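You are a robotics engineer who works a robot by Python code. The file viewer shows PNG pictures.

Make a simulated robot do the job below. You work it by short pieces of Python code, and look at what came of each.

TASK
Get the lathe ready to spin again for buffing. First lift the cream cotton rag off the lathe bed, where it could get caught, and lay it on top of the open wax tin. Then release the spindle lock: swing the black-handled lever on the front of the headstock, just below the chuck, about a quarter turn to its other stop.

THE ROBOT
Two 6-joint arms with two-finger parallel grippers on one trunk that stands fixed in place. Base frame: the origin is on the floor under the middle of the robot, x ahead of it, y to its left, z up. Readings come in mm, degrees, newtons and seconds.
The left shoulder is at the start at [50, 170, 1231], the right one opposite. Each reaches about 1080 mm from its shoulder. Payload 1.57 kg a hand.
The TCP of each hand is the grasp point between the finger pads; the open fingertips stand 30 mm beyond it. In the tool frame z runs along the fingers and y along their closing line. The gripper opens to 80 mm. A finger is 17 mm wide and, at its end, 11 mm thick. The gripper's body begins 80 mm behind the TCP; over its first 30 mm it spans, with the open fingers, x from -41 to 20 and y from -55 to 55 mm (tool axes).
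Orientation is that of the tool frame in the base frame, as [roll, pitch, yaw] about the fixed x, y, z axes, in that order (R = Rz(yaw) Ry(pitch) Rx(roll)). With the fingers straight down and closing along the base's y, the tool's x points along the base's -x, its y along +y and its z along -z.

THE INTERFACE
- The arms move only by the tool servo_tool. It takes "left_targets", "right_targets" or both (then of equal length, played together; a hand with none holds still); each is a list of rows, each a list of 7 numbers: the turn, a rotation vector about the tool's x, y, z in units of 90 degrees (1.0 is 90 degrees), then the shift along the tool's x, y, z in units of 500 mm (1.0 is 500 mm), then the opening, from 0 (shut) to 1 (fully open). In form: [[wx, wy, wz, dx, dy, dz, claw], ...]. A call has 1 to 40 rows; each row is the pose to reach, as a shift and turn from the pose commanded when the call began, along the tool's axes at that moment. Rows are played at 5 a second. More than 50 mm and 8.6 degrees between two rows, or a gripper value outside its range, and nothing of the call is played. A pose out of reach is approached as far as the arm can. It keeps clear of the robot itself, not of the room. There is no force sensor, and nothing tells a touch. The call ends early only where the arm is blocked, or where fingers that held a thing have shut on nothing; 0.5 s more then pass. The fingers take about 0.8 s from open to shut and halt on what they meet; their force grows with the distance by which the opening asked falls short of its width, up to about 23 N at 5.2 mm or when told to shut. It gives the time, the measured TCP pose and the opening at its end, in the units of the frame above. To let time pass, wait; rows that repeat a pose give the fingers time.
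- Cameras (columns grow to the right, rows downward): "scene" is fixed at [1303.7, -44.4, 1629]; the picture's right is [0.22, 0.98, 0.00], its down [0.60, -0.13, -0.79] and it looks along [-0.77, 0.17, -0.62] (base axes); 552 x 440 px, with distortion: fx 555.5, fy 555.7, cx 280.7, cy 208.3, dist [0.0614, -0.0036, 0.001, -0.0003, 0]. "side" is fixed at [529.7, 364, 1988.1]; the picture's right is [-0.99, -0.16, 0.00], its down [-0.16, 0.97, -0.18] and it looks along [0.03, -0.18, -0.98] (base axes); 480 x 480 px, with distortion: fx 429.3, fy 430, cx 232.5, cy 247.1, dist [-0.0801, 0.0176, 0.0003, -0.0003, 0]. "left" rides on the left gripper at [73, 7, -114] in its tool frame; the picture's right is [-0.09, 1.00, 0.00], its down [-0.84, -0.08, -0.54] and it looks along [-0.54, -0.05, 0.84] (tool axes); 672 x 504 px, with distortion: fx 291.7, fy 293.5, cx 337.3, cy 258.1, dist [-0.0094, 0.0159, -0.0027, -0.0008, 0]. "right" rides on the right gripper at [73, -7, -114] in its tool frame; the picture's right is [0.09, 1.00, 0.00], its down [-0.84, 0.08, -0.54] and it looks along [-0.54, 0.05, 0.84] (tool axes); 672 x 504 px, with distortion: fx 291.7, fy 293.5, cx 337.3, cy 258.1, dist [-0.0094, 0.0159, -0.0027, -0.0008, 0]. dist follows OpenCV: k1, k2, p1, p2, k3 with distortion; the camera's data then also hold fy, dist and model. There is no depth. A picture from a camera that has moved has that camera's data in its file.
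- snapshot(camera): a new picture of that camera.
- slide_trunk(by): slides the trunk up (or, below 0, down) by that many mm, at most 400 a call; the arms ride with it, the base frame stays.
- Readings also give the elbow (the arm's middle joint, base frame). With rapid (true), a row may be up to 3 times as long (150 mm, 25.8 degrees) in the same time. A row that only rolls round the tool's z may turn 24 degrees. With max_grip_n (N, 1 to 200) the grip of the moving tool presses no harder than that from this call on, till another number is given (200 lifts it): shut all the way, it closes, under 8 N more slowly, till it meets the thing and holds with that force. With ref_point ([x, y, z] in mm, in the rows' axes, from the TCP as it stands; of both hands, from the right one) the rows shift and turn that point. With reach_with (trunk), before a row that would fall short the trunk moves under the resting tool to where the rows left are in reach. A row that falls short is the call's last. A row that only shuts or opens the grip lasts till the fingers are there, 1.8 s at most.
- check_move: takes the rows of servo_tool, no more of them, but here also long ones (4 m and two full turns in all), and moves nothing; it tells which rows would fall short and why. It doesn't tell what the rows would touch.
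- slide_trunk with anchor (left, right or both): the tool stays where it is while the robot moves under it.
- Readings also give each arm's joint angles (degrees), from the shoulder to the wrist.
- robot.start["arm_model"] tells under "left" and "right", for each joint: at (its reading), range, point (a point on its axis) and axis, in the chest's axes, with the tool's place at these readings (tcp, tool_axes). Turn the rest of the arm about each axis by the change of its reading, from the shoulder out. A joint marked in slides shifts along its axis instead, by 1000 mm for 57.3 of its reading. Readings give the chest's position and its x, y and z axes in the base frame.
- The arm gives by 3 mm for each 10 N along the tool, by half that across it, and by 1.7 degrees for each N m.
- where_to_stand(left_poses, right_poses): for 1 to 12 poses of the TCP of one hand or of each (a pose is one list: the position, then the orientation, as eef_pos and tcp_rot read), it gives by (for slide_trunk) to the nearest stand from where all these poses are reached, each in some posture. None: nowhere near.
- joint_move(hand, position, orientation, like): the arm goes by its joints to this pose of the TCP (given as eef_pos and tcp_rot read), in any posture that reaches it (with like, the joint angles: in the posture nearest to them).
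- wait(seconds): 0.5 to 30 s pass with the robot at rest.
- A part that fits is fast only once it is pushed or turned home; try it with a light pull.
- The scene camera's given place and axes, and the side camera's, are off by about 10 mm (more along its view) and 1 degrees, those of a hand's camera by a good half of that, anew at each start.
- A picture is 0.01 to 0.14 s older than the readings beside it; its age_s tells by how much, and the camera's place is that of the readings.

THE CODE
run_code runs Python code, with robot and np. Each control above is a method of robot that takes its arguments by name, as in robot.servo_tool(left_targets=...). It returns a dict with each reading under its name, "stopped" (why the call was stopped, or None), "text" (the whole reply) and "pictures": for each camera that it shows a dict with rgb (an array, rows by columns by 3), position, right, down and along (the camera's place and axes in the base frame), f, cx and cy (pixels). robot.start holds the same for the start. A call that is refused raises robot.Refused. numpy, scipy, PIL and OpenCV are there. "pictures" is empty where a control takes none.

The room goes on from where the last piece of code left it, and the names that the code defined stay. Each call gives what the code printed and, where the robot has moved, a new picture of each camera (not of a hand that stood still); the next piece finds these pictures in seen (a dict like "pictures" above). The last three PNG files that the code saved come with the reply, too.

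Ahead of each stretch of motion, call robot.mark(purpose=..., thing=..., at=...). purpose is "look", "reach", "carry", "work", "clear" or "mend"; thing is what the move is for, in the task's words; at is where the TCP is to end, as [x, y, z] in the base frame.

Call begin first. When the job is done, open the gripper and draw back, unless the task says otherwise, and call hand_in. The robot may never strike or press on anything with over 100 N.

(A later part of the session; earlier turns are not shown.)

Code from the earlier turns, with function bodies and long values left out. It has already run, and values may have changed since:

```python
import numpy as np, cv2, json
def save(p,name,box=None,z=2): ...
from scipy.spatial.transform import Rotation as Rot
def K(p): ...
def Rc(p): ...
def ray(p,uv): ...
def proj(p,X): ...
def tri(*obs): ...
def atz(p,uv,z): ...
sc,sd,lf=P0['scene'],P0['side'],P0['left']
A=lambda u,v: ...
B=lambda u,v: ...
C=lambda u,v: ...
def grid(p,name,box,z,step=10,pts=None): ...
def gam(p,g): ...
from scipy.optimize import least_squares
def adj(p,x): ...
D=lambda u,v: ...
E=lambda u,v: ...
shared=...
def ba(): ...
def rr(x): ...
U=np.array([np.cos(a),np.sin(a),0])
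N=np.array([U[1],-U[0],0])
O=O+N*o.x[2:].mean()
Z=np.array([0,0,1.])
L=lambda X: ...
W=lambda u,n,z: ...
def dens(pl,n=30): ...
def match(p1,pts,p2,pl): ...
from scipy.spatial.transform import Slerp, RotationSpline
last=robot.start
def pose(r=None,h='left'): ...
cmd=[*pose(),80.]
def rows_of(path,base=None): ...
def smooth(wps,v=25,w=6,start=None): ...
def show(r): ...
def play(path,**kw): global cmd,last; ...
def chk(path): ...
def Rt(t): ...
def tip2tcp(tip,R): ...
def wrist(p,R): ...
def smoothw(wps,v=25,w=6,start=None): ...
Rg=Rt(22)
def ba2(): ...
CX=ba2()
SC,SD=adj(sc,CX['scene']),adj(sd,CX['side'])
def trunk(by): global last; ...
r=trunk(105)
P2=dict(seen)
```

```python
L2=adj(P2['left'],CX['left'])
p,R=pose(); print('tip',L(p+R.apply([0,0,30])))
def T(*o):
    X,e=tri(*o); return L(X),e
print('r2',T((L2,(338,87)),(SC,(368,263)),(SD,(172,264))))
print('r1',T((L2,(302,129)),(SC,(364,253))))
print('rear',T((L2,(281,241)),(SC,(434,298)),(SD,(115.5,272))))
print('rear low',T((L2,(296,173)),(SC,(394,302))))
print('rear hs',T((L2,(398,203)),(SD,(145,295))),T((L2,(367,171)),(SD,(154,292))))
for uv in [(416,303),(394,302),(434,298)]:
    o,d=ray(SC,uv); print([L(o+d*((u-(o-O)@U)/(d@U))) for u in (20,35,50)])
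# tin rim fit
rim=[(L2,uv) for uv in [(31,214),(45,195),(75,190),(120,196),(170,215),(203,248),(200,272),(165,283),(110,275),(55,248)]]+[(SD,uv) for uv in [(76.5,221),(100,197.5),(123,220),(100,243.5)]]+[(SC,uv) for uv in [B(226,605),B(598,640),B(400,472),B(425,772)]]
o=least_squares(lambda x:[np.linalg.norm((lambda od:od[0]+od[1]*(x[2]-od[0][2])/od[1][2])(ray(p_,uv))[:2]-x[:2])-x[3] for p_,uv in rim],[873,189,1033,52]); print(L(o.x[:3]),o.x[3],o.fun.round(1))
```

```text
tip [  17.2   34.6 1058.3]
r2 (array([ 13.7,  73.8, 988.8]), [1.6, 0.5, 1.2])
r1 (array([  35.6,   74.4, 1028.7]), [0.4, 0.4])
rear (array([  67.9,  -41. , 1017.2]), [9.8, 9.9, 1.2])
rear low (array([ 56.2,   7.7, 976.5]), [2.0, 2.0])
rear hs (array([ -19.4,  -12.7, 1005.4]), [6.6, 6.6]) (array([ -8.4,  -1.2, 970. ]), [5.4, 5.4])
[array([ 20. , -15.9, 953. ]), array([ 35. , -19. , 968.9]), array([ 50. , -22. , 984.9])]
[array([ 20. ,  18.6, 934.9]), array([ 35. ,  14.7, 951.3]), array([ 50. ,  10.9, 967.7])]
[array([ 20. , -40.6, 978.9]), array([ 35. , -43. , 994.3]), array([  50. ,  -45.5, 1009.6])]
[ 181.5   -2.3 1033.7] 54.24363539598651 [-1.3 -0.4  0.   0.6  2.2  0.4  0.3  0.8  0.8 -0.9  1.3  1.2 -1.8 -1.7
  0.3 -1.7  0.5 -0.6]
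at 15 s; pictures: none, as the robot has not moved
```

```python
def wp(u,n,t,g):
    R=Rt(t); p=tip2tcp(W(u,n,0),R); p[2]=wrist(cmd[0],cmd[1])[2]+R.apply([0,0,220])[2]; return (p,R,g)
path=smoothw([wp(100,18,36,0),wp(160,9,32,0),wp(196,14,22,0)],v=17,w=4)
c=chk(path)
for p,R,g in path: print(L(p+R.apply([0,0,30])))
if 'every row' in c['text']: r=play(path)
```

```text
15 every row is in reach
[  25.1   32.1 1059. ]
[  32.1   31.  1061.2]
[  41.1   29.5 1064. ]
[  52.4   27.5 1067.9]
[  66.2   24.9 1072.9]
[  82.2   21.7 1079.2]
[  99.8   18.  1086.7]
[ 118.4   15.1 1083.7]
[ 136.8   11.8 1080.7]
[ 153.     9.5 1078.1]
[ 166.2    9.4 1073.3]
[ 176.6   10.4 1067.3]
[ 184.6   11.6 1063. ]
[ 190.8   12.8 1059.8]
[ 196.    14.  1057.2]
stopped None t 20.2 pos [ 860.1  159.9 1085. ] L [ 194.7   26.3 1085. ] rot [179.9, 22.2, -135.2] open 7.6 j [-5.2, 0.0, 9.2, 11.0, -17.4, -75.9, 52.3] right [793.8, -171.1, 1069.4] chest [3.5, 0.2, 1291.1]
err [-1.7  0.2 -0. ] [-0.1 -0.2  0.1]
at 20 s; pictures: scene, left, side
```

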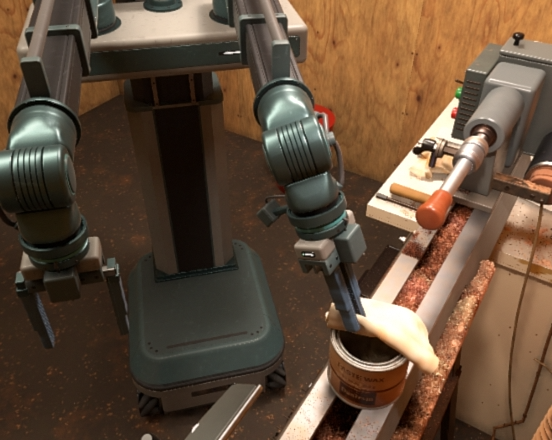

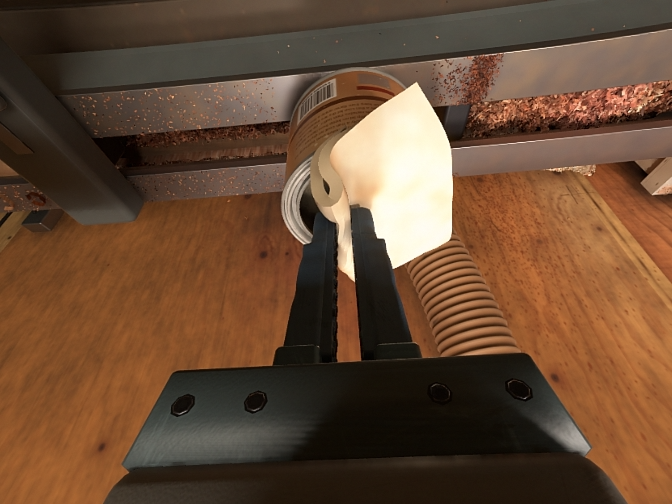

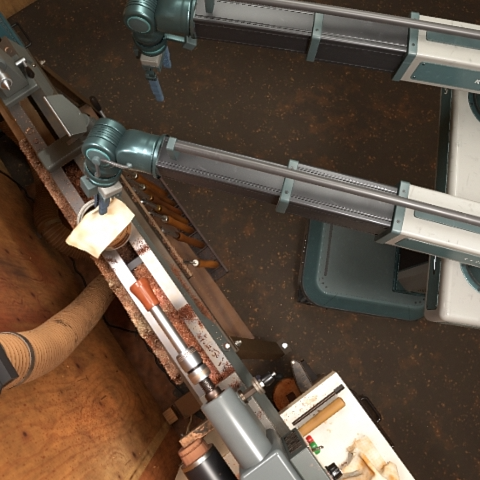

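```python
P3=dict(seen)
rimp=[W(181.5+54*np.cos(a),-2.3+54*np.sin(a),1033.7) for a in np.linspace(0,2*np.pi,24)]+[W(181.5,-2.3,1033.7)]
grid(P3['scene'],'a.png',(310,275,460,415),7,10,proj(SC,rimp))
grid(P3['side'],'b.png',(55,180,145,270),11,10,proj(SD,rimp))
print([L(atz(SD,uv,1045)) for uv in [(66,241),(97,257),(135,215),(115,197),(88,213)]])
```

```text
[array([ 184.1,  -89.5, 1045. ]), array([ 112. ,  -51.2, 1045. ]), array([ 142. ,   70.5, 1045. ]), array([ 204.3,   56.4, 1045. ]), array([ 209.3,  -14.1, 1045. ])]
at 20 s; pictures: a.png, b.png
```

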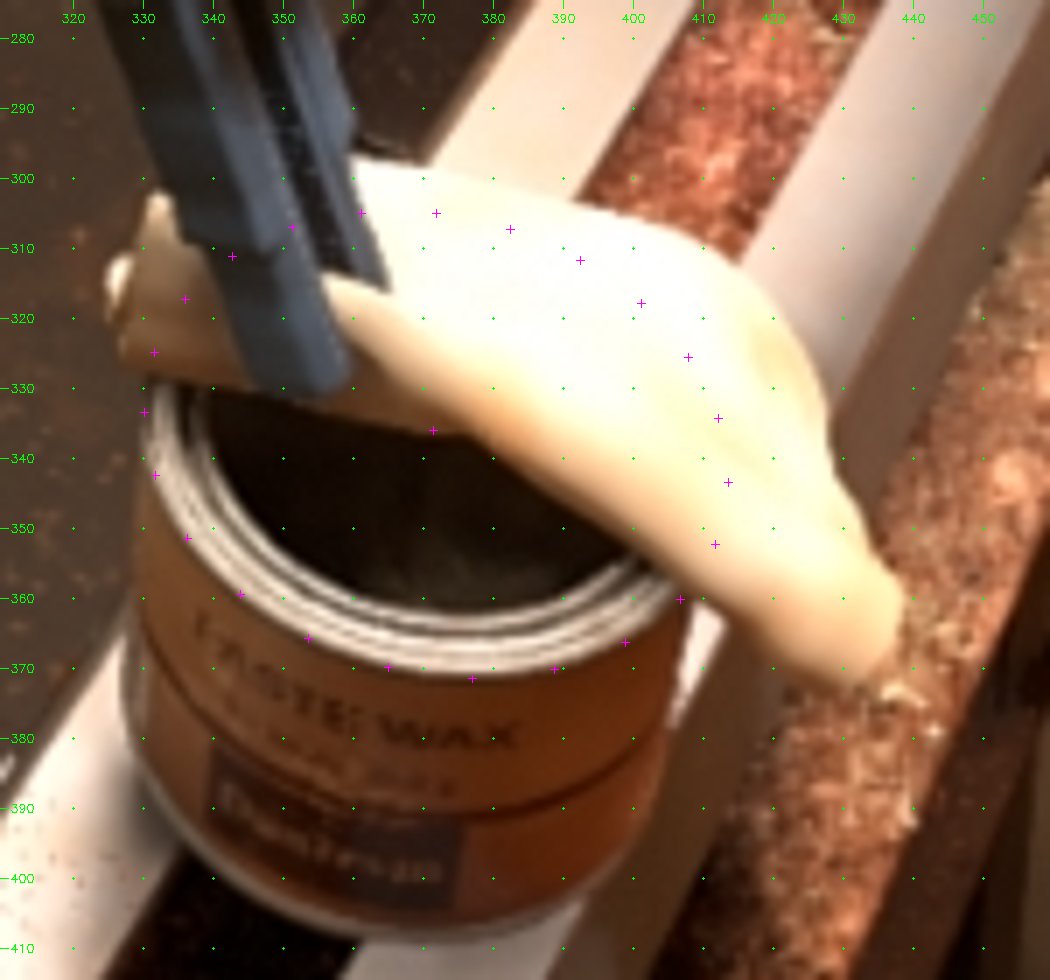

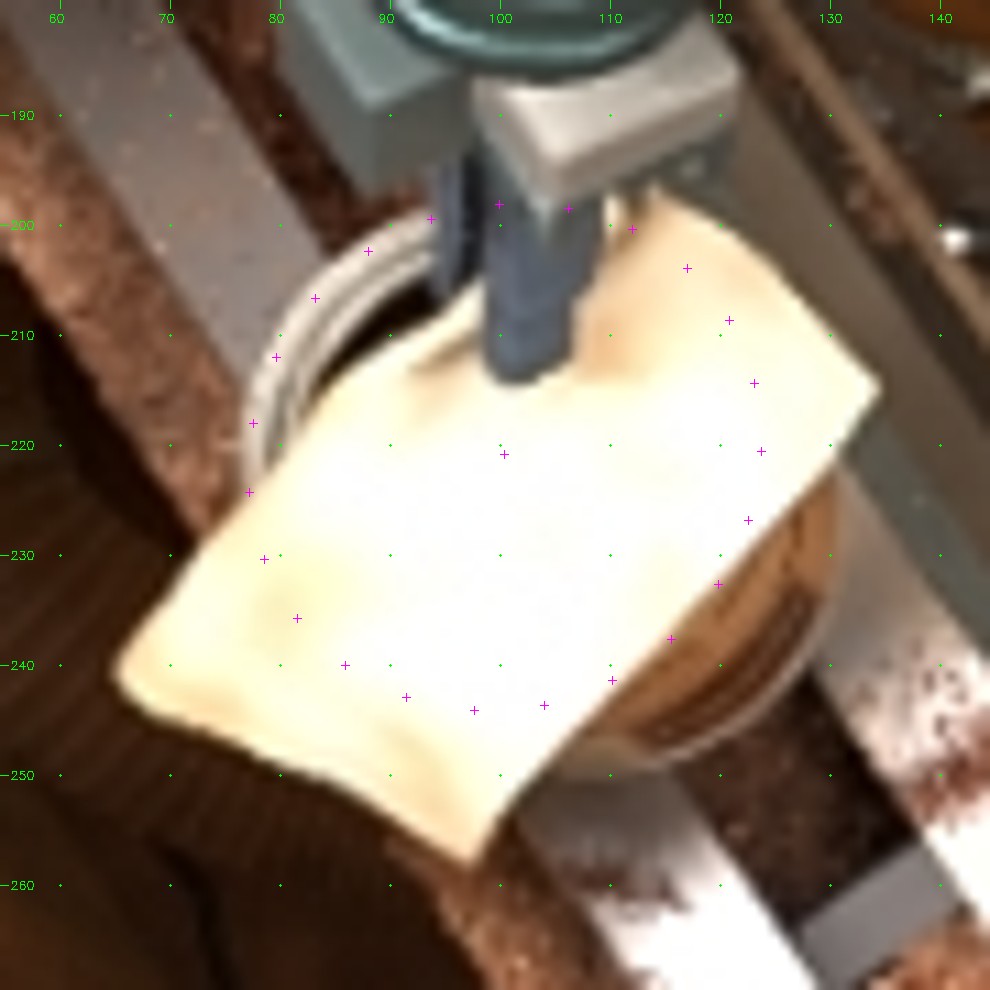

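```python
path=smoothw([wp(207,23,18,0)],v=9,w=3)
r=play(path)
e=wp(190,75,40,34)
robot.mark(purpose='clear',thing='cream cotton rag',at=[float(x) for x in e[0]])
op=(cmd[0],cmd[1],34)
path=[op]+smoothw([wp(207,31,33,34),e],v=20,w=4.5,start=list(op))
c=chk(path)
if 'every row' in c['text']: r=play(path)
```

```text
stopped None t 21.4 pos [ 864.4  147.2 1080.1] L [ 206.7   32.2 1080.1] rot [180.0, 18.1, -135.2] open 7.6 j [-5.3, 0.0, 9.6, 11.4, -14.1, -78.3, 51.6] right [793.7, -171.1, 1069.5] chest [3.4, 0.2, 1291.1]
err [-0.2  0.3  0.3] [ 0.  -0.1  0.1]
10 every row is in reach
stopped None t 24.4 pos [ 806.8  114.9 1121.7] L [ 188.9   95.8 1121.7] rot [179.9, 40.1, -135.4] open 33.3 j [-13.4, 0.0, 6.9, 8.7, -35.7, -70.2, 64.6] right [793.7, -171.3, 1069.6] chest [3.2, -0.0, 1291.1]
err [-1.8 -0.3  1.2] [ 0.1 -0.1  0.2]
at 24 s; pictures: scene, left, side
```

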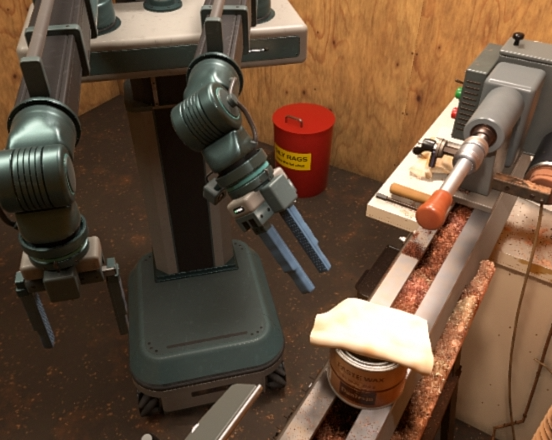

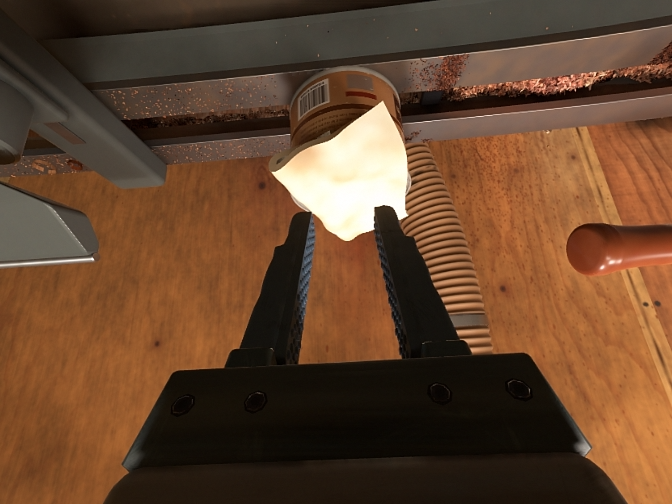

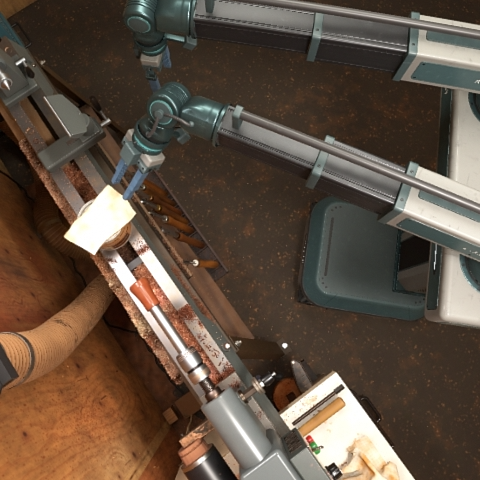

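```python
def avg(cam,n=8):
    ps=[robot.snapshot(camera=cam)['pictures'][cam] for i in range(n)]
    q=dict(ps[-1]); q['f32']=np.mean([p['rgb'].astype(np.float32) for p in ps],0); q['rgb']=q['f32'].round().astype(np.uint8); return q
def sharp(q,g=.6,s=.9,k=1.2):
    f=q['f32']; f=np.clip(f+k*(f-cv2.GaussianBlur(f,(0,0),s)),0,255); o=dict(q); o['rgb']=(255*(f/255)**g).astype(np.uint8); return o
sa,da=avg('scene'),avg('side')
grid(sharp(sa,.6,k=.6),'a.png',(400,120,480,190),13,10)
grid(sharp(da,.5,k=.6),'b.png',(230,355,295,415),15,10)
grid(sharp(da,.7,k=.6),'c.png',(190,320,420,480),5,20)
```

```text
at 24 s; pictures: a.png, b.png, c.png
```

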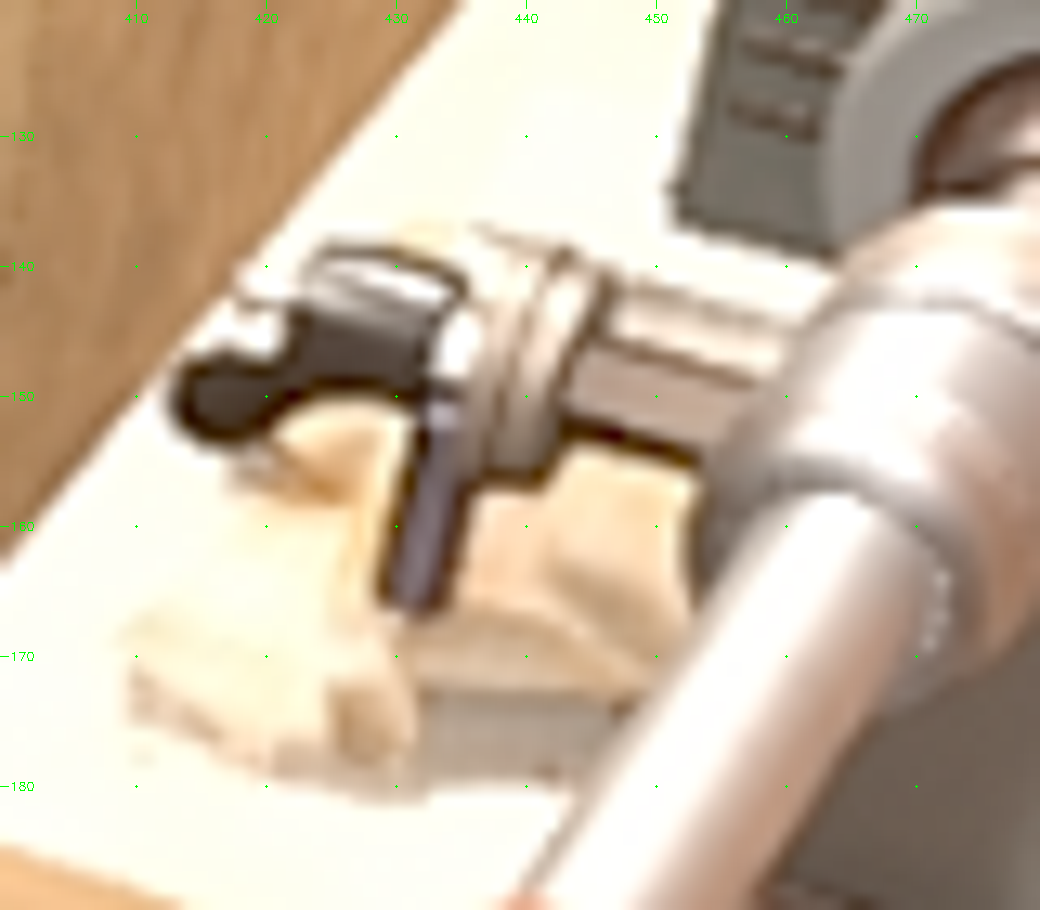

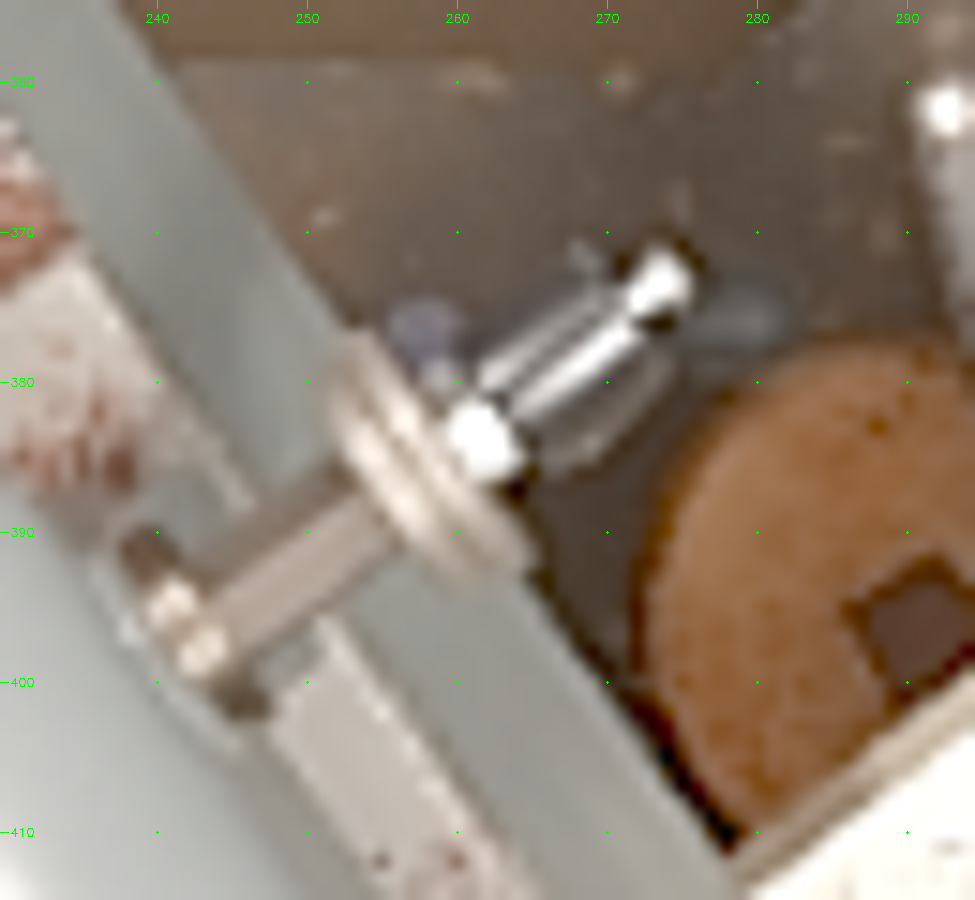

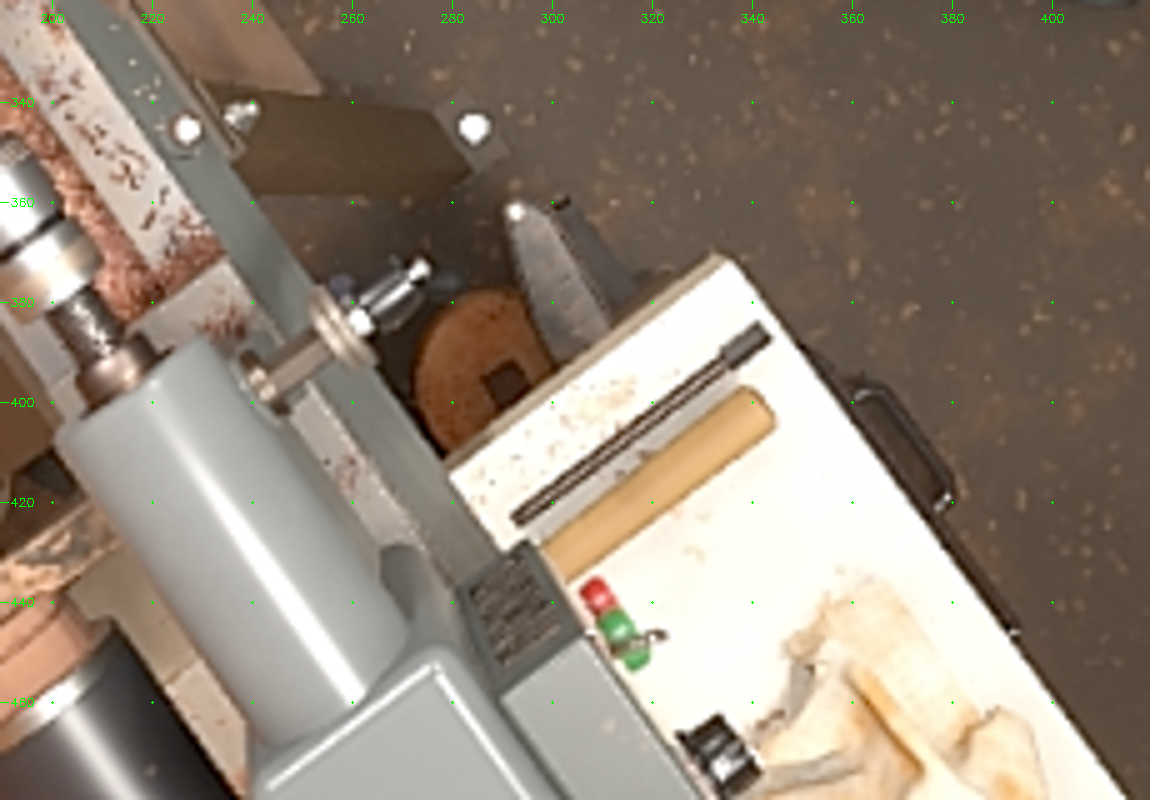

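```python
print('ball',T((SC,(416.7,150)),(SD,(279.5,375.8))))
print('screw',T((SC,(418.5,143.5)),(SD,(273.8,373.5))))
print('hub',T((SC,(428,144.3)),(SD,(267.8,379))))
print('flange',T((SC,(440,147.5)),(SD,(258,385))))
print('pin',T((SC,(431,165.5)),(SD,(257.3,375.8))))
print('box top front corner',T((SC,A(750,225)),(SD,(307,446))))
print('box bottom front corner',T((SC,A(683,525)),(SD,(295,428))))
print('red',T((SC,A(692,418)),(SD,(309,438))))
print('bench corner',T((SC,A(352,842)),(SD,(334,371))))
print('toolrest',T((SC,(262,386)),(SD,(60,94))),T((SC,(262,386)),(SD,(88,132))))
```

```text
ball (array([-334.3,  125.2, 1000.4]), [1.2, 1.2])
screw (array([-319.1,  118.8, 1026. ]), [0.2, 0.2])
hub (array([-320.4,  101. , 1029.3]), [0.8, 0.8])
flange (array([-318.1,   76.3, 1031.2]), [1.2, 1.2])
pin (array([-306.8,   84.4,  992.4]), [2.0, 2.0])
box top front corner (array([-445.8,   88.8, 1141.7]), [1.8, 1.8])
box bottom front corner (array([-446.9,   86.7,  987.8]), [0.7, 0.7])
red (array([-469.2,   99.2, 1031.9]), [1.2, 1.2])
bench corner (array([-462.1,  248.4,  718.6]), [15.5, 15.5])
toolrest (array([ 400. ,   60.5, 1167. ]), [31.8, 31.8]) (array([ 349.3,   76.6, 1080.5]), [15.4, 15.4])
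at 24 s; pictures: none, as the robot has not moved
```

```python
def Rzx(z,x):
    z=z/np.linalg.norm(z); x=x-z*(x@z); x/=np.linalg.norm(x); return Rot.from_matrix(np.array([x,np.cross(z,x),z]).T)
def wpR(u,n,R,g):
    p=tip2tcp(W(u,n,0),R); p[2]=wrist(cmd[0],cmd[1])[2]+R.apply([0,0,220])[2]; return (p,R,g)
pS,RS=pose(robot.start)
def camat(p,R):
    q=dict(lf); M=(R*RS.inv())
    q['position']=p+M.apply(lf['position']-pS)
    for k in ('right','down','along'): q[k]=M.apply(lf[k])
    return q
HUB=W(-319.5,101,1029)
for (u,n,a) in [(-270,160,15),(-280,160,15),(-260,160,20),(-275,165,10)]:
    R=Rzx(-np.cos(np.radians(a))*Z-np.sin(np.radians(a))*U-.12*N,N); w=wpR(u,n,R,34); c=camat(w[0],R)
    print(L(w[0]+R.apply([0,0,30])),'cam',L(c['position']),proj(c,[HUB,W(-334,125,1000),W(-319,76,1030)]).round().tolist(),'reach',np.linalg.norm(wrist(w[0],R)[:2]-[50,170]).round())
a=15;R=Rzx(-np.cos(np.radians(a))*Z-np.sin(np.radians(a))*U-.12*N,N)
e=wpR(-275,160,R,34)
Rm=Slerp([0,1],Rot.concatenate([cmd[1],R]))(.4)
path=smoothw([wpR(10,125,Rm,34),e],v=33,w=6)
chk(path)
for p,R,g in path: print(L(p+R.apply([0,0,30])),np.linalg.norm(wrist(p,R)[:2]-[50,170]).round())
```

```text
[-270.   160.  1049.2] cam [-241.8  248.6 1181.1] [[399.0, 263.0], [402.0, 212.0], [398.0, 287.0]] reach 441.0
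[-280.   160.  1049.2] cam [-251.8  248.6 1181.1] [[387.0, 266.0], [390.0, 215.0], [387.0, 290.0]] reach 437.0
[-260.   160.  1055.7] cam [-220.4  248.6 1184.7] [[402.0, 251.0], [401.0, 204.0], [401.0, 275.0]] reach 454.0
[-275.   165.  1044.6] cam [-258.4  253.6 1178.4] [[399.0, 276.0], [406.0, 225.0], [398.0, 300.0]] reach 427.0
18 every row is in reach
[ 177.3   79.3 1094.9] 666.0
[ 163.   84. 1092.] 655.0
[ 146.    89.4 1088.7] 643.0
[ 125.    95.7 1084.9] 627.0
[  99.8  103.  1080.5] 609.0
[  70.1  111.  1075.7] 588.0
[  36.5  119.2 1070.7] 566.0
[  -0.   127.1 1065.9] 544.0
[ -38.3  134.4 1061.6] 522.0
[ -76.9  141.  1057.9] 502.0
[-114.2  146.4 1055. ] 484.0
[-148.8  150.7 1052.8] 470.0
[-179.6  153.9 1051.3] 459.0
[-206.1  156.2 1050.4] 452.0
[-228.1  157.7 1049.8] 447.0
[-246.2  158.8 1049.5] 443.0
[-261.4  159.5 1049.3] 441.0
[-275.   160.  1049.2] 439.0
at 24 s; pictures: scene, side
```

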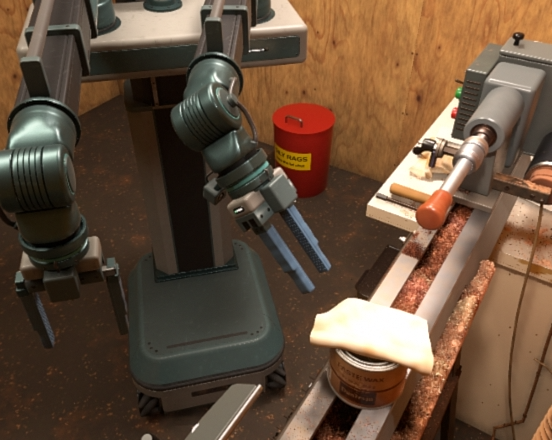

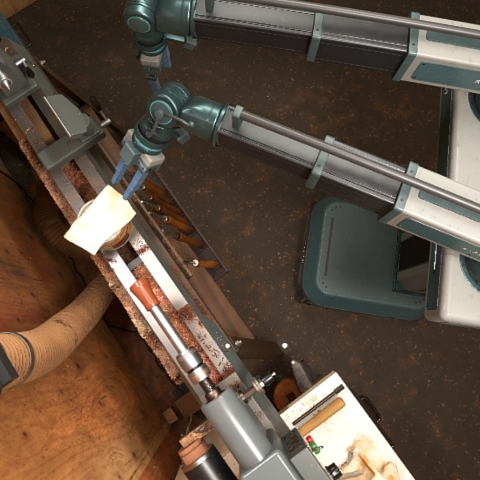

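```python
a=6;R=Rzx(-np.cos(np.radians(a))*Z-np.sin(np.radians(a))*U-.12*N,N)
e=wpR(-243,160,R,34); c=camat(e[0],R)
print(L(c['position']),proj(c,[HUB,W(-334,125,1000),W(-319,76,1030)]).round().tolist(),np.linalg.norm(wrist(e[0],R)[:2]-[50,170]))
Rm=Slerp([0,1],Rot.concatenate([cmd[1],R]))(.42)
path=smoothw([wpR(10,125,Rm,34),e],v=33,w=6)
c=chk(path)
if 'every row' in c['text']:
    robot.mark(purpose='reach',thing='black-handled spindle lock lever',at=[float(x) for x in e[0]])
    r=play(path)
    la=avg('left',4)
    uv=proj(adj(la,CX['left']),[HUB])[0].astype(int)
    grid(sharp(la,.6,k=.3),'a.png',(uv[0]-85,uv[1]-85,uv[0]+85,uv[1]+85),6,10)
```

```text
[-235.8  248.6 1176.8] [[447.0, 269.0], [455.0, 217.0], [442.0, 294.0]] 436.70430023494964
17 every row is in reach
stopped None t 28.3 pos [ 454.1  370.6 1073.5] L [-241.1  165.4 1073.5] rot [173.9, 6.9, -136.1] open 33.3 j [22.5, 0.0, 0.2, 1.7, -8.2, -85.8, 22.1] right [793.6, -170.9, 1070.0] chest [1.0, 0.4, 1291.6]
err [-2.1 -0.4  1.7] [-0.  -0.1  0.2]
at 28 s; pictures: scene, left, side, a.png
```

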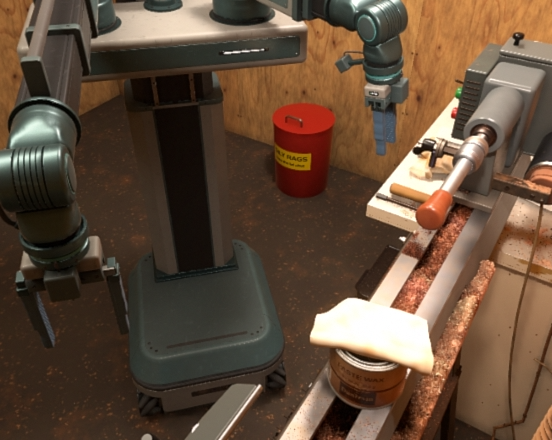

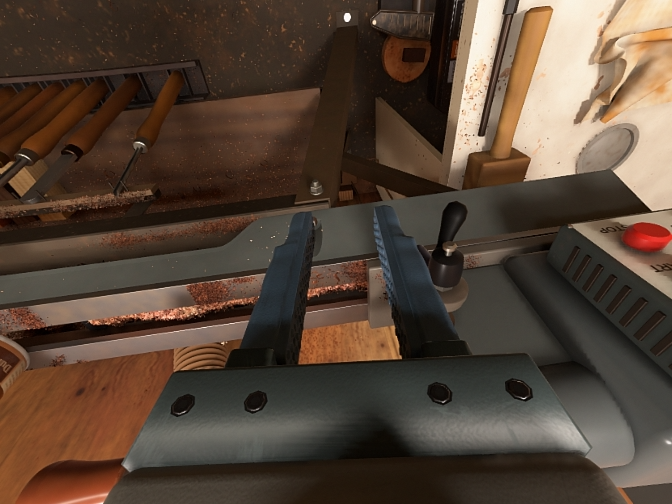

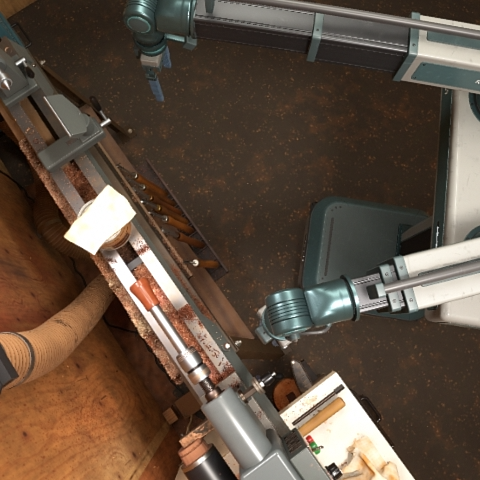

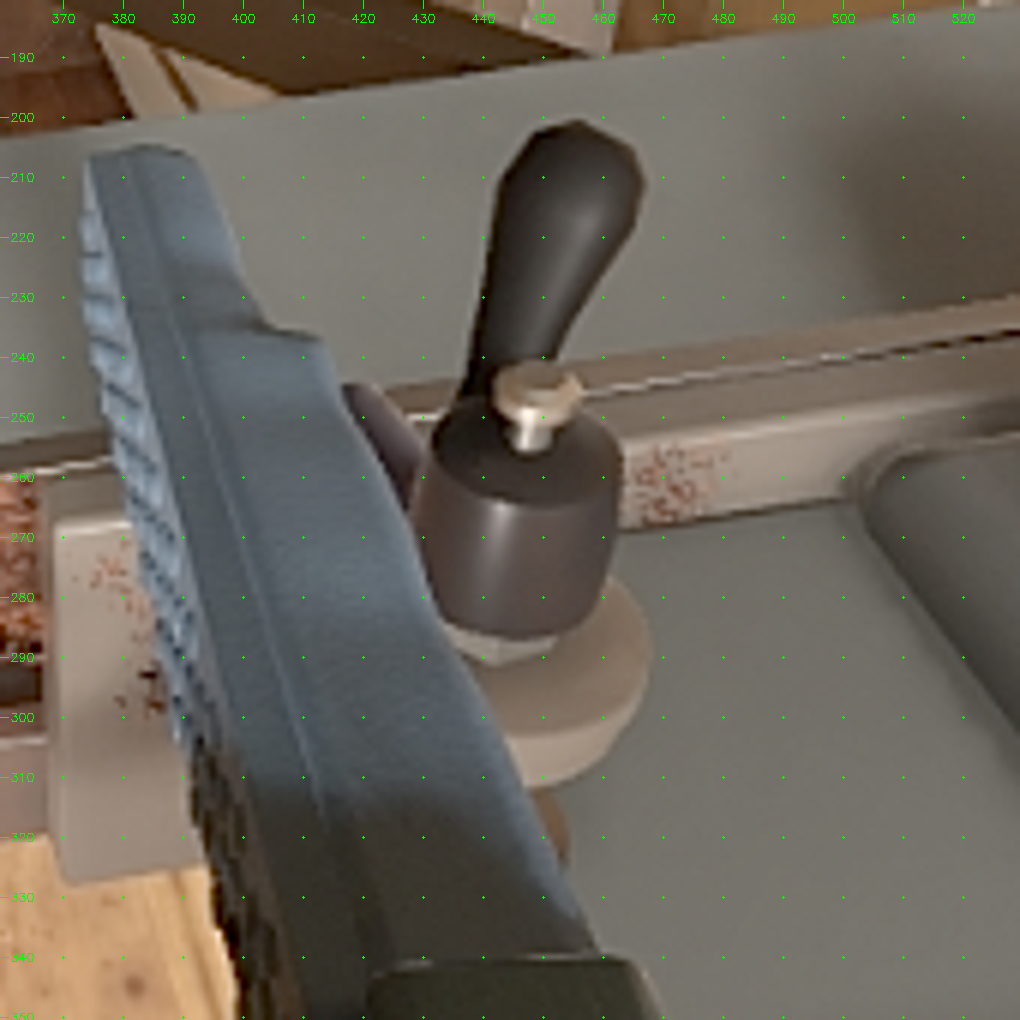

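```python
LA=adj(la,CX['left'])
print('ball',T((SC,(416.7,150)),(SD,(279.5,375.8)),(LA,(454.5,213))))
print('screw',T((SC,(418.5,143.5)),(SD,(274,374)),(LA,(449.3,246))))
print('hub',T((SC,(428,144.3)),(SD,(267.8,379)),(LA,(446,267))))
print('flange',T((SC,(440,147.5)),(SD,(258,385)),(LA,(442,291))))
print('pin',T((SC,(431,165.5)),(SD,(257.3,375.8)),(LA,(418,247))))
shared['screw']=[('scene',sc,(418.5,143.5)),('side',sd,(274,374)),('left',la,(449.3,246))]
shared['ball']=[('scene',sc,(416.7,150)),('side',sd,(279.5,375.8)),('left',la,(454.5,213))]
shared['hub']=[('scene',sc,(428,144.3)),('side',sd,(267.8,379)),('left',la,(446,267))]
shared['pin']=[('scene',sc,(431,165.5)),('side',sd,(257.3,375.8)),('left',la,(418,247))]
CX=ba2()
SC,SD,LA=adj(sc,CX['scene']),adj(sd,CX['side']),adj(la,CX['left'])
grid(sharp(la,.7,k=.3),'a.png',(330,120,672,440),3.3,20)
```

```text
ball (array([-335.1,  125.7,  999.2]), [1.6, 1.1, 0.9])
screw (array([-320.3,  118.6, 1026.3]), [0.8, 0.2, 1.0])
hub (array([-320.2,  100.8, 1029.6]), [0.8, 0.9, 0.3])
flange (array([-318.9,   76.4, 1031.1]), [1.1, 1.4, 0.9])
pin (array([-311. ,   86.1,  987.9]), [3.1, 4.2, 3.6])
scene [-0.37  1.08  0.46  3.57  3.12 10.26]
side [-0.56 -0.43  0.05  0.36  4.15  7.39]
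left [-0.16  0.   -0.36 -3.59  2.58 -7.19]
-45.30945941819232 [949.8  -1.5  51.4  19.1] [1.  0.8 0.4 0.3]
r1 [ 73.5  73.3 950. ]
r3 [-68.9 -63.5 953.6]
tin [ 183.    -2.9 1032.4]
screw [-320.9  118.4 1026.4]
r2 [-68.9  69.  929.9]
ball [-336.   125.8  998.2]
hub [-320.5  100.6 1029.4]
pin [-313.2   86.3  986.2]
[ 0.6 -0.4 -1.2 -0.2  0.5 -1.  -0.   0.6 -0.6  0.5 -0.2  0.1 -1.3 -0.1
 -0.6 -0.3  0.7  0.1  1.1  0.3  0.2 -0.2 -0.   0.3  0.4  0.2  1.1  0.4
 -1.  -0.2 -0.6 -0.1  0.3  0.4 -0.3  0.1  0.5 -0.5 -0.7 -0.1 -0.3 -0.
 -0.3  0.3  0.1  0.   0.1 -0.2  0.8 -0.7 -0.3 -0.3 -0.2 -0.5 -0.4 -0.
  0.1 -0.1 -0.4  0.2 -0.2  0.1  0.2  0.1  0.  -0.2 -0.8 -0.3  0.3 -0.2
 -1.1  0.5  1.3  1.6 -0.7  0.8  0.4  0.4  0.2  0.  -1.  -0.  -2.5  0.7
  0.6  0.   0.1  0.2  0.5  0.3  0.5 -1.2 -0.   0.  -0.1  1.1 -0.7  0.1
  0.5 -0.  -0.  -0.1 -0.3 -0.2 -0.2  0.4 -0.1 -0.2 -0.  -0.   0.8 -0.7
 -0.  -0.1 -0.3 -0.   0.7  0.7  1.1  0.  -0.6 -0.3  0.  -0.2 -0.6  0.1
 -0.1  0.2 -0.2]
at 28 s; pictures: a.png
```

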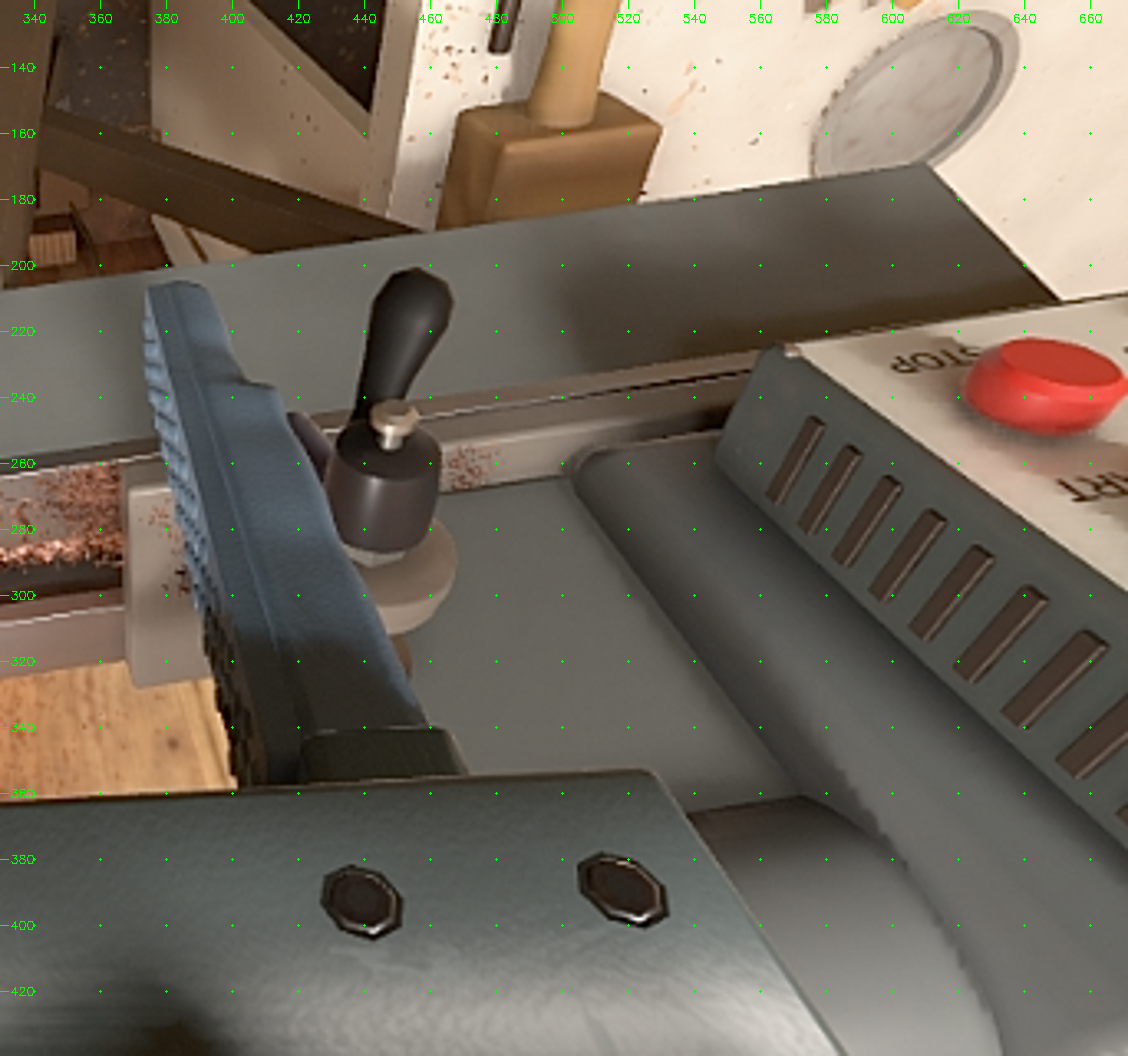

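```python
AX=np.array([-320.5,1029.3]); RB=34.8; NB=126.; TH0=np.degrees(np.arctan2(-336+320.5,1029.3-998.2)); DW=238.; BT=np.radians(12)
ZW=AX[1]-RB+DW*np.cos(BT)
def ballp(th): th=np.radians(th); return W(AX[0]+RB*np.sin(th),NB,AX[1]-RB*np.cos(th))
def hdir(th): th=np.radians(th); s=np.radians(38); return np.cos(s)*(np.sin(th)*U-np.cos(th)*Z)+np.sin(s)*N
def lev(th,g,zw):
    b=ballp(th); dz=min((zw-b[2])/DW,np.cos(BT)); du=np.sign(th)*np.sqrt(max(np.cos(BT)**2-dz**2,0))
    z=du*U-np.sin(BT)*N-dz*Z; R=Rzx(z,hdir(th)); p=b-z*(DW-220); p[2]=zw+220*z[2]
    return (p,R,g)
p,R=pose(); by=ZW-wrist(p,R)[2]; print(TH0,ZW,by)
robot.mark(purpose='reach',thing='black-handled spindle lock lever',at=[float(x) for x in lev(TH0,34,ZW)[0]])
r=trunk(round(by,1))
cmd[0],cmd[1]=pose(); zw=wrist(*cmd[:2])[2]; print(zw)
g0=lev(TH0,34,zw); t0=L(g0[0]+g0[1].apply([0,0,30])); print(t0)
path=smoothw([wpR(t0[0]+22,164,Slerp([0,1],Rot.concatenate([cmd[1],g0[1]]))(.8),34),wpR(t0[0]-4,148,g0[1],34),g0],v=16,w=5)
c=chk(path)
def fingers(p,R,g):
    pts=[[x,s*(g/2+y*(11 if z>5 else 17)),z] for s in (-1,1) for x in np.linspace(-8.5,8.5,5) for y in (0,.5,1) for z in np.arange(30,-60,-3)]
    return p+R.apply(pts)
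def clear(p,R,g,th):
    F=fingers(p,R,g); Fl=np.c_[(F-O)@U,(F-O)@N,F[:,2]]; rr=np.hypot(Fl[:,0]-AX[0],Fl[:,2]-AX[1])
    return [round(float(x),1) for x in (np.linalg.norm(F-ballp(th),axis=1).min()-8.5,np.hypot(np.maximum(rr-5,0),np.maximum(Fl[:,1]-120.5,0)).min(),np.hypot(np.maximum(rr-12,0),np.maximum(Fl[:,1]-112,0)).min())]
for q in path: print(L(q[0]+q[1].apply([0,0,30])),clear(*q,TH0))
for th in np.arange(TH0,75,10): q=lev(th,17,zw); print(round(th),L(wrist(*q[:2])),clear(*q,th))
chk(path+[lev(th,17,zw) for th in np.arange(TH0+5,76,5)])
ok='every row' in c['text'] and min(min(clear(*q,TH0)) for q in path)>3
if ok:
    r=play(path)
    lb=avg('left',3); grid(sharp(lb,.6,k=.3),'a.png',(260,170,440,350),6,10,proj(adj(lb,CX['left']),[ballp(TH0),W(AX[0],119,AX[1])]))
```

```text
-26.491311475818424 1227.2991289746458 -63.37085579275367
stopped None t 29.6 pos [ 453.6  370.5 1009.6] L [-241.4  165.8 1009.6] rot [173.8, 6.9, -136.1] open 33.3 j [22.4, 0.0, 0.1, 1.7, -8.3, -85.8, 22.2] right [793.2, -170.7, 1007.1] chest [1.0, 0.3, 1227.6]
1226.7291470633454
[-338.2  123.5  986.6]
11 left hand would fall short: row 5, 6, 7, 8 (row 5: joint 2, 3 at its end (1 is at the shoulder); short by 17.0 mm and 3.0 degrees; another posture of the arm reaches the last pose; with reach_with the robot looks for a place from which the rows are in reach)
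[-251.3  164.5  980.3] [56.4, 53.2, 55.7]
[-259.8  166.9  980.8] [50.9, 49.7, 53.7]
[-271.4  169.1  981.5] [42.7, 45.9, 51.7]
[-285.9  170.1  982.4] [33.0, 42.6, 50.0]
[-301.8  168.5  983.7] [23.4, 39.8, 47.3]
[-316.9  163.7  985.1] [16.3, 36.9, 43.1]
[-332.2  155.5  985.9] [12.1, 33.3, 38.6]
[-342.5  147.7  986.6] [12.9, 31.7, 34.9]
[-344.   139.2  986.6] [9.2, 23.4, 28.7]
[-341.5  130.7  986.6] [7.4, 15.3, 20.8]
[-338.2  123.5  986.6] [8.5, 9.6, 13.8]
-26 [-291.9  175.5 1226.7] [-0.0, 5.4, 10.2]
-16 [-299.9  175.5 1226.7] [-0.0, 4.9, 10.0]
-6 [-305.2  175.5 1226.7] [-0.0, 5.1, 10.4]
4 [-335.6  175.5 1226.7] [-0.0, 5.2, 10.5]
14 [-339.   175.5 1226.7] [-0.0, 4.7, 10.1]
24 [-346.6  175.5 1226.7] [-0.0, 5.2, 10.1]
34 [-355.3  175.5 1226.7] [-0.0, 6.1, 10.6]
44 [-364.5  175.5 1226.7] [-0.0, 7.2, 11.5]
54 [-373.9  175.5 1226.7] [-0.0, 8.4, 12.8]
64 [-383.4  175.5 1226.7] [-0.0, 10.2, 14.4]
74 [-393.1  175.5 1226.7] [0.0, 12.2, 16.0]
31 left hand would fall short: row 5, 6, 7, 8 (row 5: joint 2, 3 at its end (1 is at the shoulder); short by 17.0 mm and 3.0 degrees; another posture of the arm reaches the last pose; with reach_with the robot looks for a place from which the rows are in reach)
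at 30 s; pictures: scene, right, left, side
```

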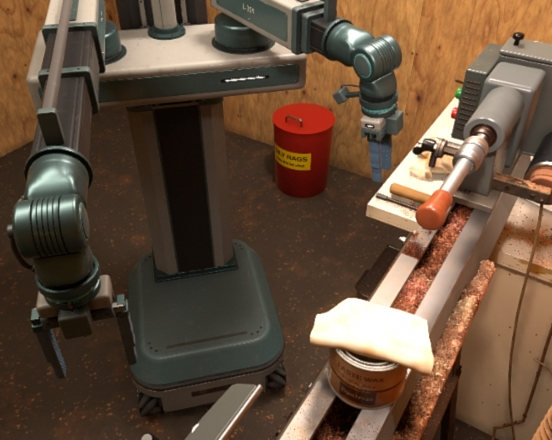

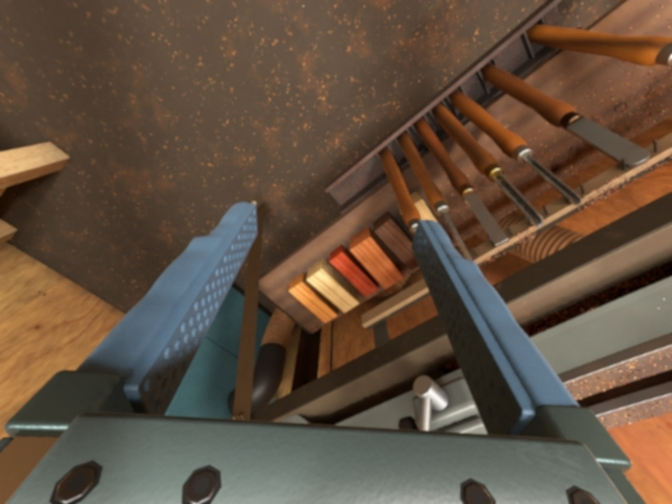

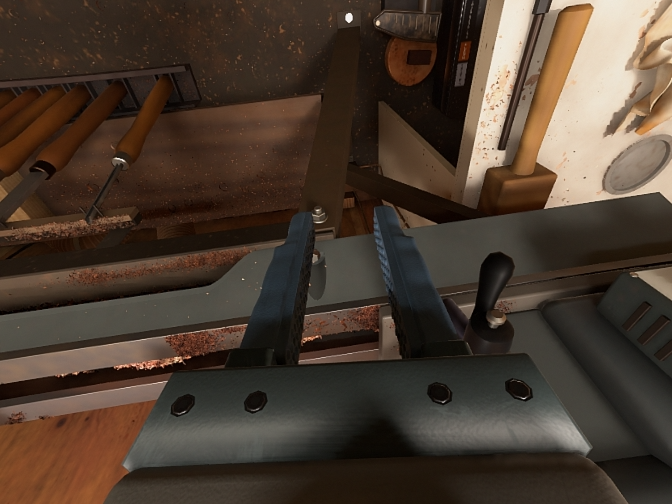

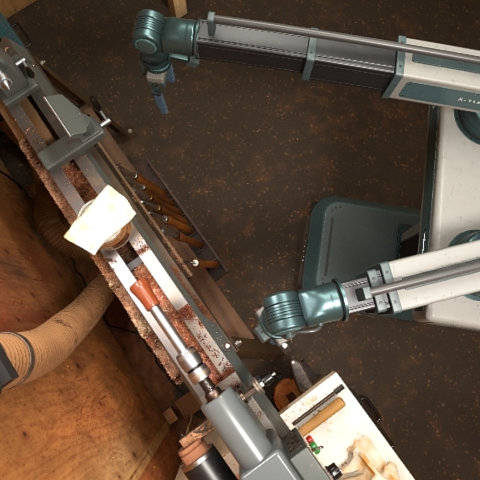

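```python
lb=avg('left',4); LB=adj(lb,CX['left'])
grid(sharp(lb,.5,k=.3),'a.png',(420,235,550,365),8,10,proj(LB,[ballp(TH0),W(AX[0],119,AX[1]),W(AX[0],111,AX[1])]))
def Rab(a,b,x): 
    a,b=np.radians([a,b]); return Rzx(-np.sin(a)*np.cos(b)*U-np.sin(b)*N-np.cos(a)*np.cos(b)*Z,x)
path=smoothw([wpR(t0[0]+22,160,Rab(9,5.5,N-.2*U),34),wpR(t0[0]-3,146,Rab(10.5,8.5,hdir(TH0)),34),g0],v=16,w=5)
c=chk(path)
for q in path: print(L(q[0]+q[1].apply([0,0,30])),clear(*q,TH0),np.linalg.norm(wrist(*q[:2])[:2]-[50,170]).round())
```

```text
10 every row is in reach
[-251.5  163.7  980. ] [55.6, 52.2, 54.7] 431.0
[-260.6  165.2  980.1] [48.8, 47.3, 51.3] 427.0
[-273.3  166.2  980.2] [39.6, 41.7, 47.7] 424.0
[-289.1  165.7  980.4] [27.9, 36.8, 44.4] 422.0
[-306.1  162.9  980.7] [17.2, 33.1, 40.4] 422.0
[-322.6  157.2  981.5] [11.4, 29.8, 36.3] 422.0
[-337.5  149.1  983. ] [9.2, 28.3, 32.2] 420.0
[-342.9  141.   984.4] [10.2, 24.3, 28.2] 420.0
[-341.4  131.6  985.6] [7.9, 15.9, 20.8] 424.0
[-338.2  123.5  986.6] [8.5, 9.6, 13.8] 428.0
at 30 s; pictures: scene, side, a.png
```

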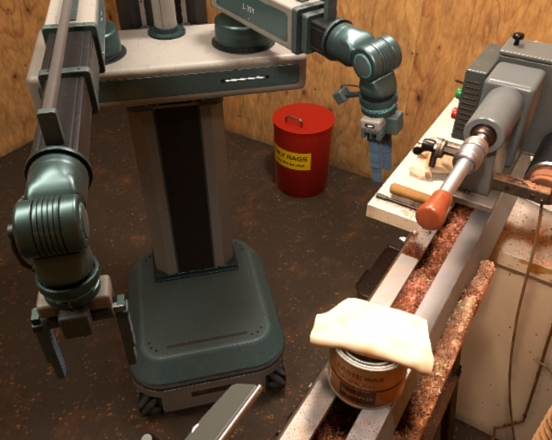

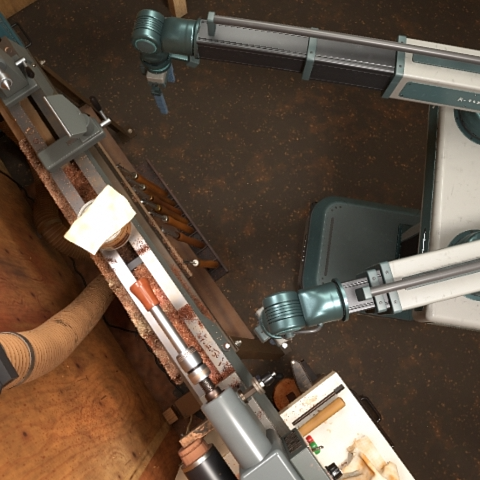

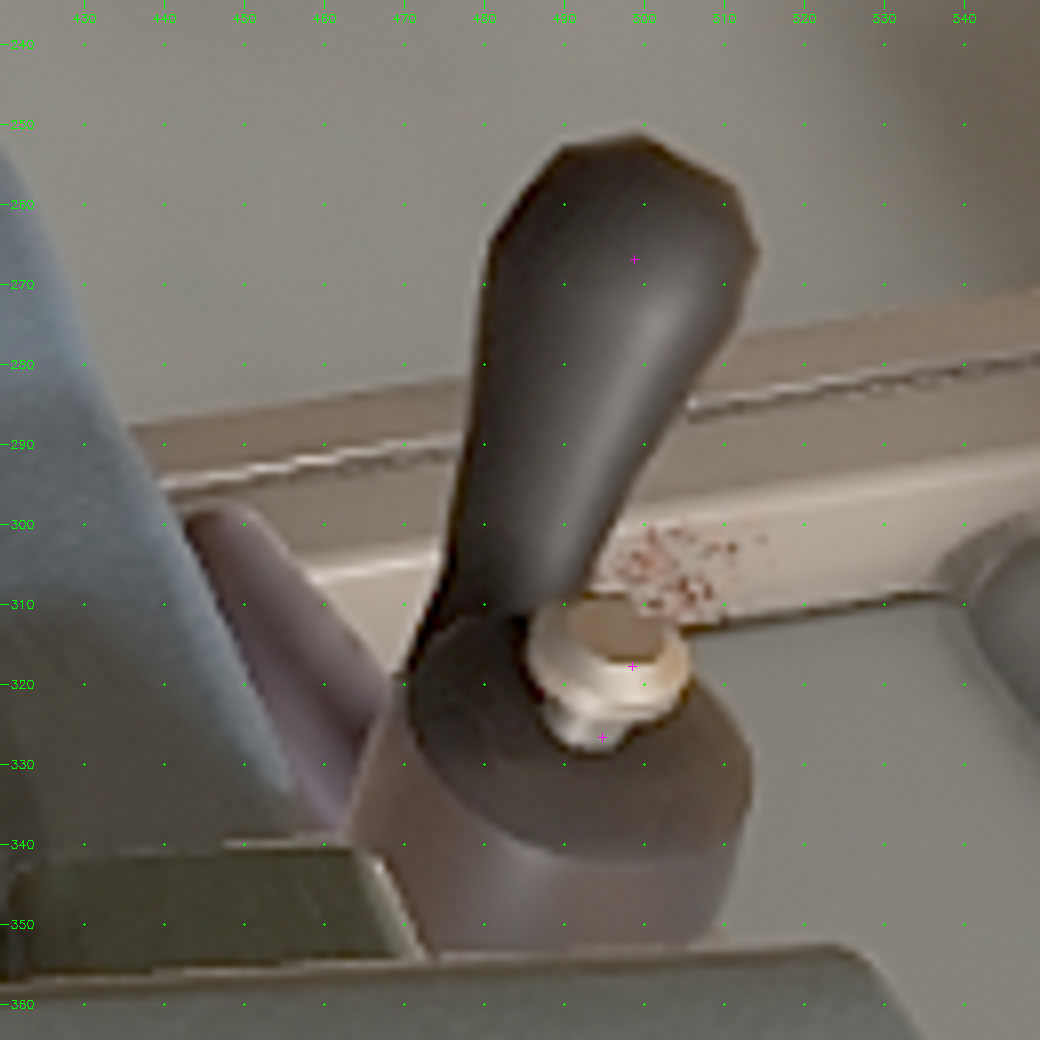

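```python
print(T((LA,(449.5,244)),(LB,(496.3,313.3)),(SD,(274.8,373.5))),T((LA,(447,255.5)),(LB,(492,326))),T((LA,(454.5,213)),(LB,(497.3,267))))
r=play(path)
lc=avg('left',4); LC=adj(lc,CX['left'])
grid(sharp(lc,.55,k=.3),'a.png',(255,180,435,360),6,10,proj(LC,[ballp(TH0),W(AX[0],119,AX[1]),W(AX[0],111,AX[1])]))
```

```text
(array([-321. ,  120.2, 1026.9]), [0.3, 0.7, 1.0]) (array([-319.7,  110.6, 1028.2]), [0.1, 0.1]) (array([-336.2,  125.1,  997. ]), [0.3, 0.3])
stopped None t 32.0 pos [ 415.8  461.3 1015.9] L [-332.4  128.6 1015.9] rot [166.3, 8.4, -152.5] open 33.3 j [32.6, 0.0, 0.3, 1.3, -13.0, -80.6, -3.0] right [793.4, -170.6, 1007.6] chest [1.2, 0.5, 1228.1]
err [1.  0.6 0.5] [ 0.1  0.1 -0.3]
at 32 s; pictures: scene, left, side, a.png
```

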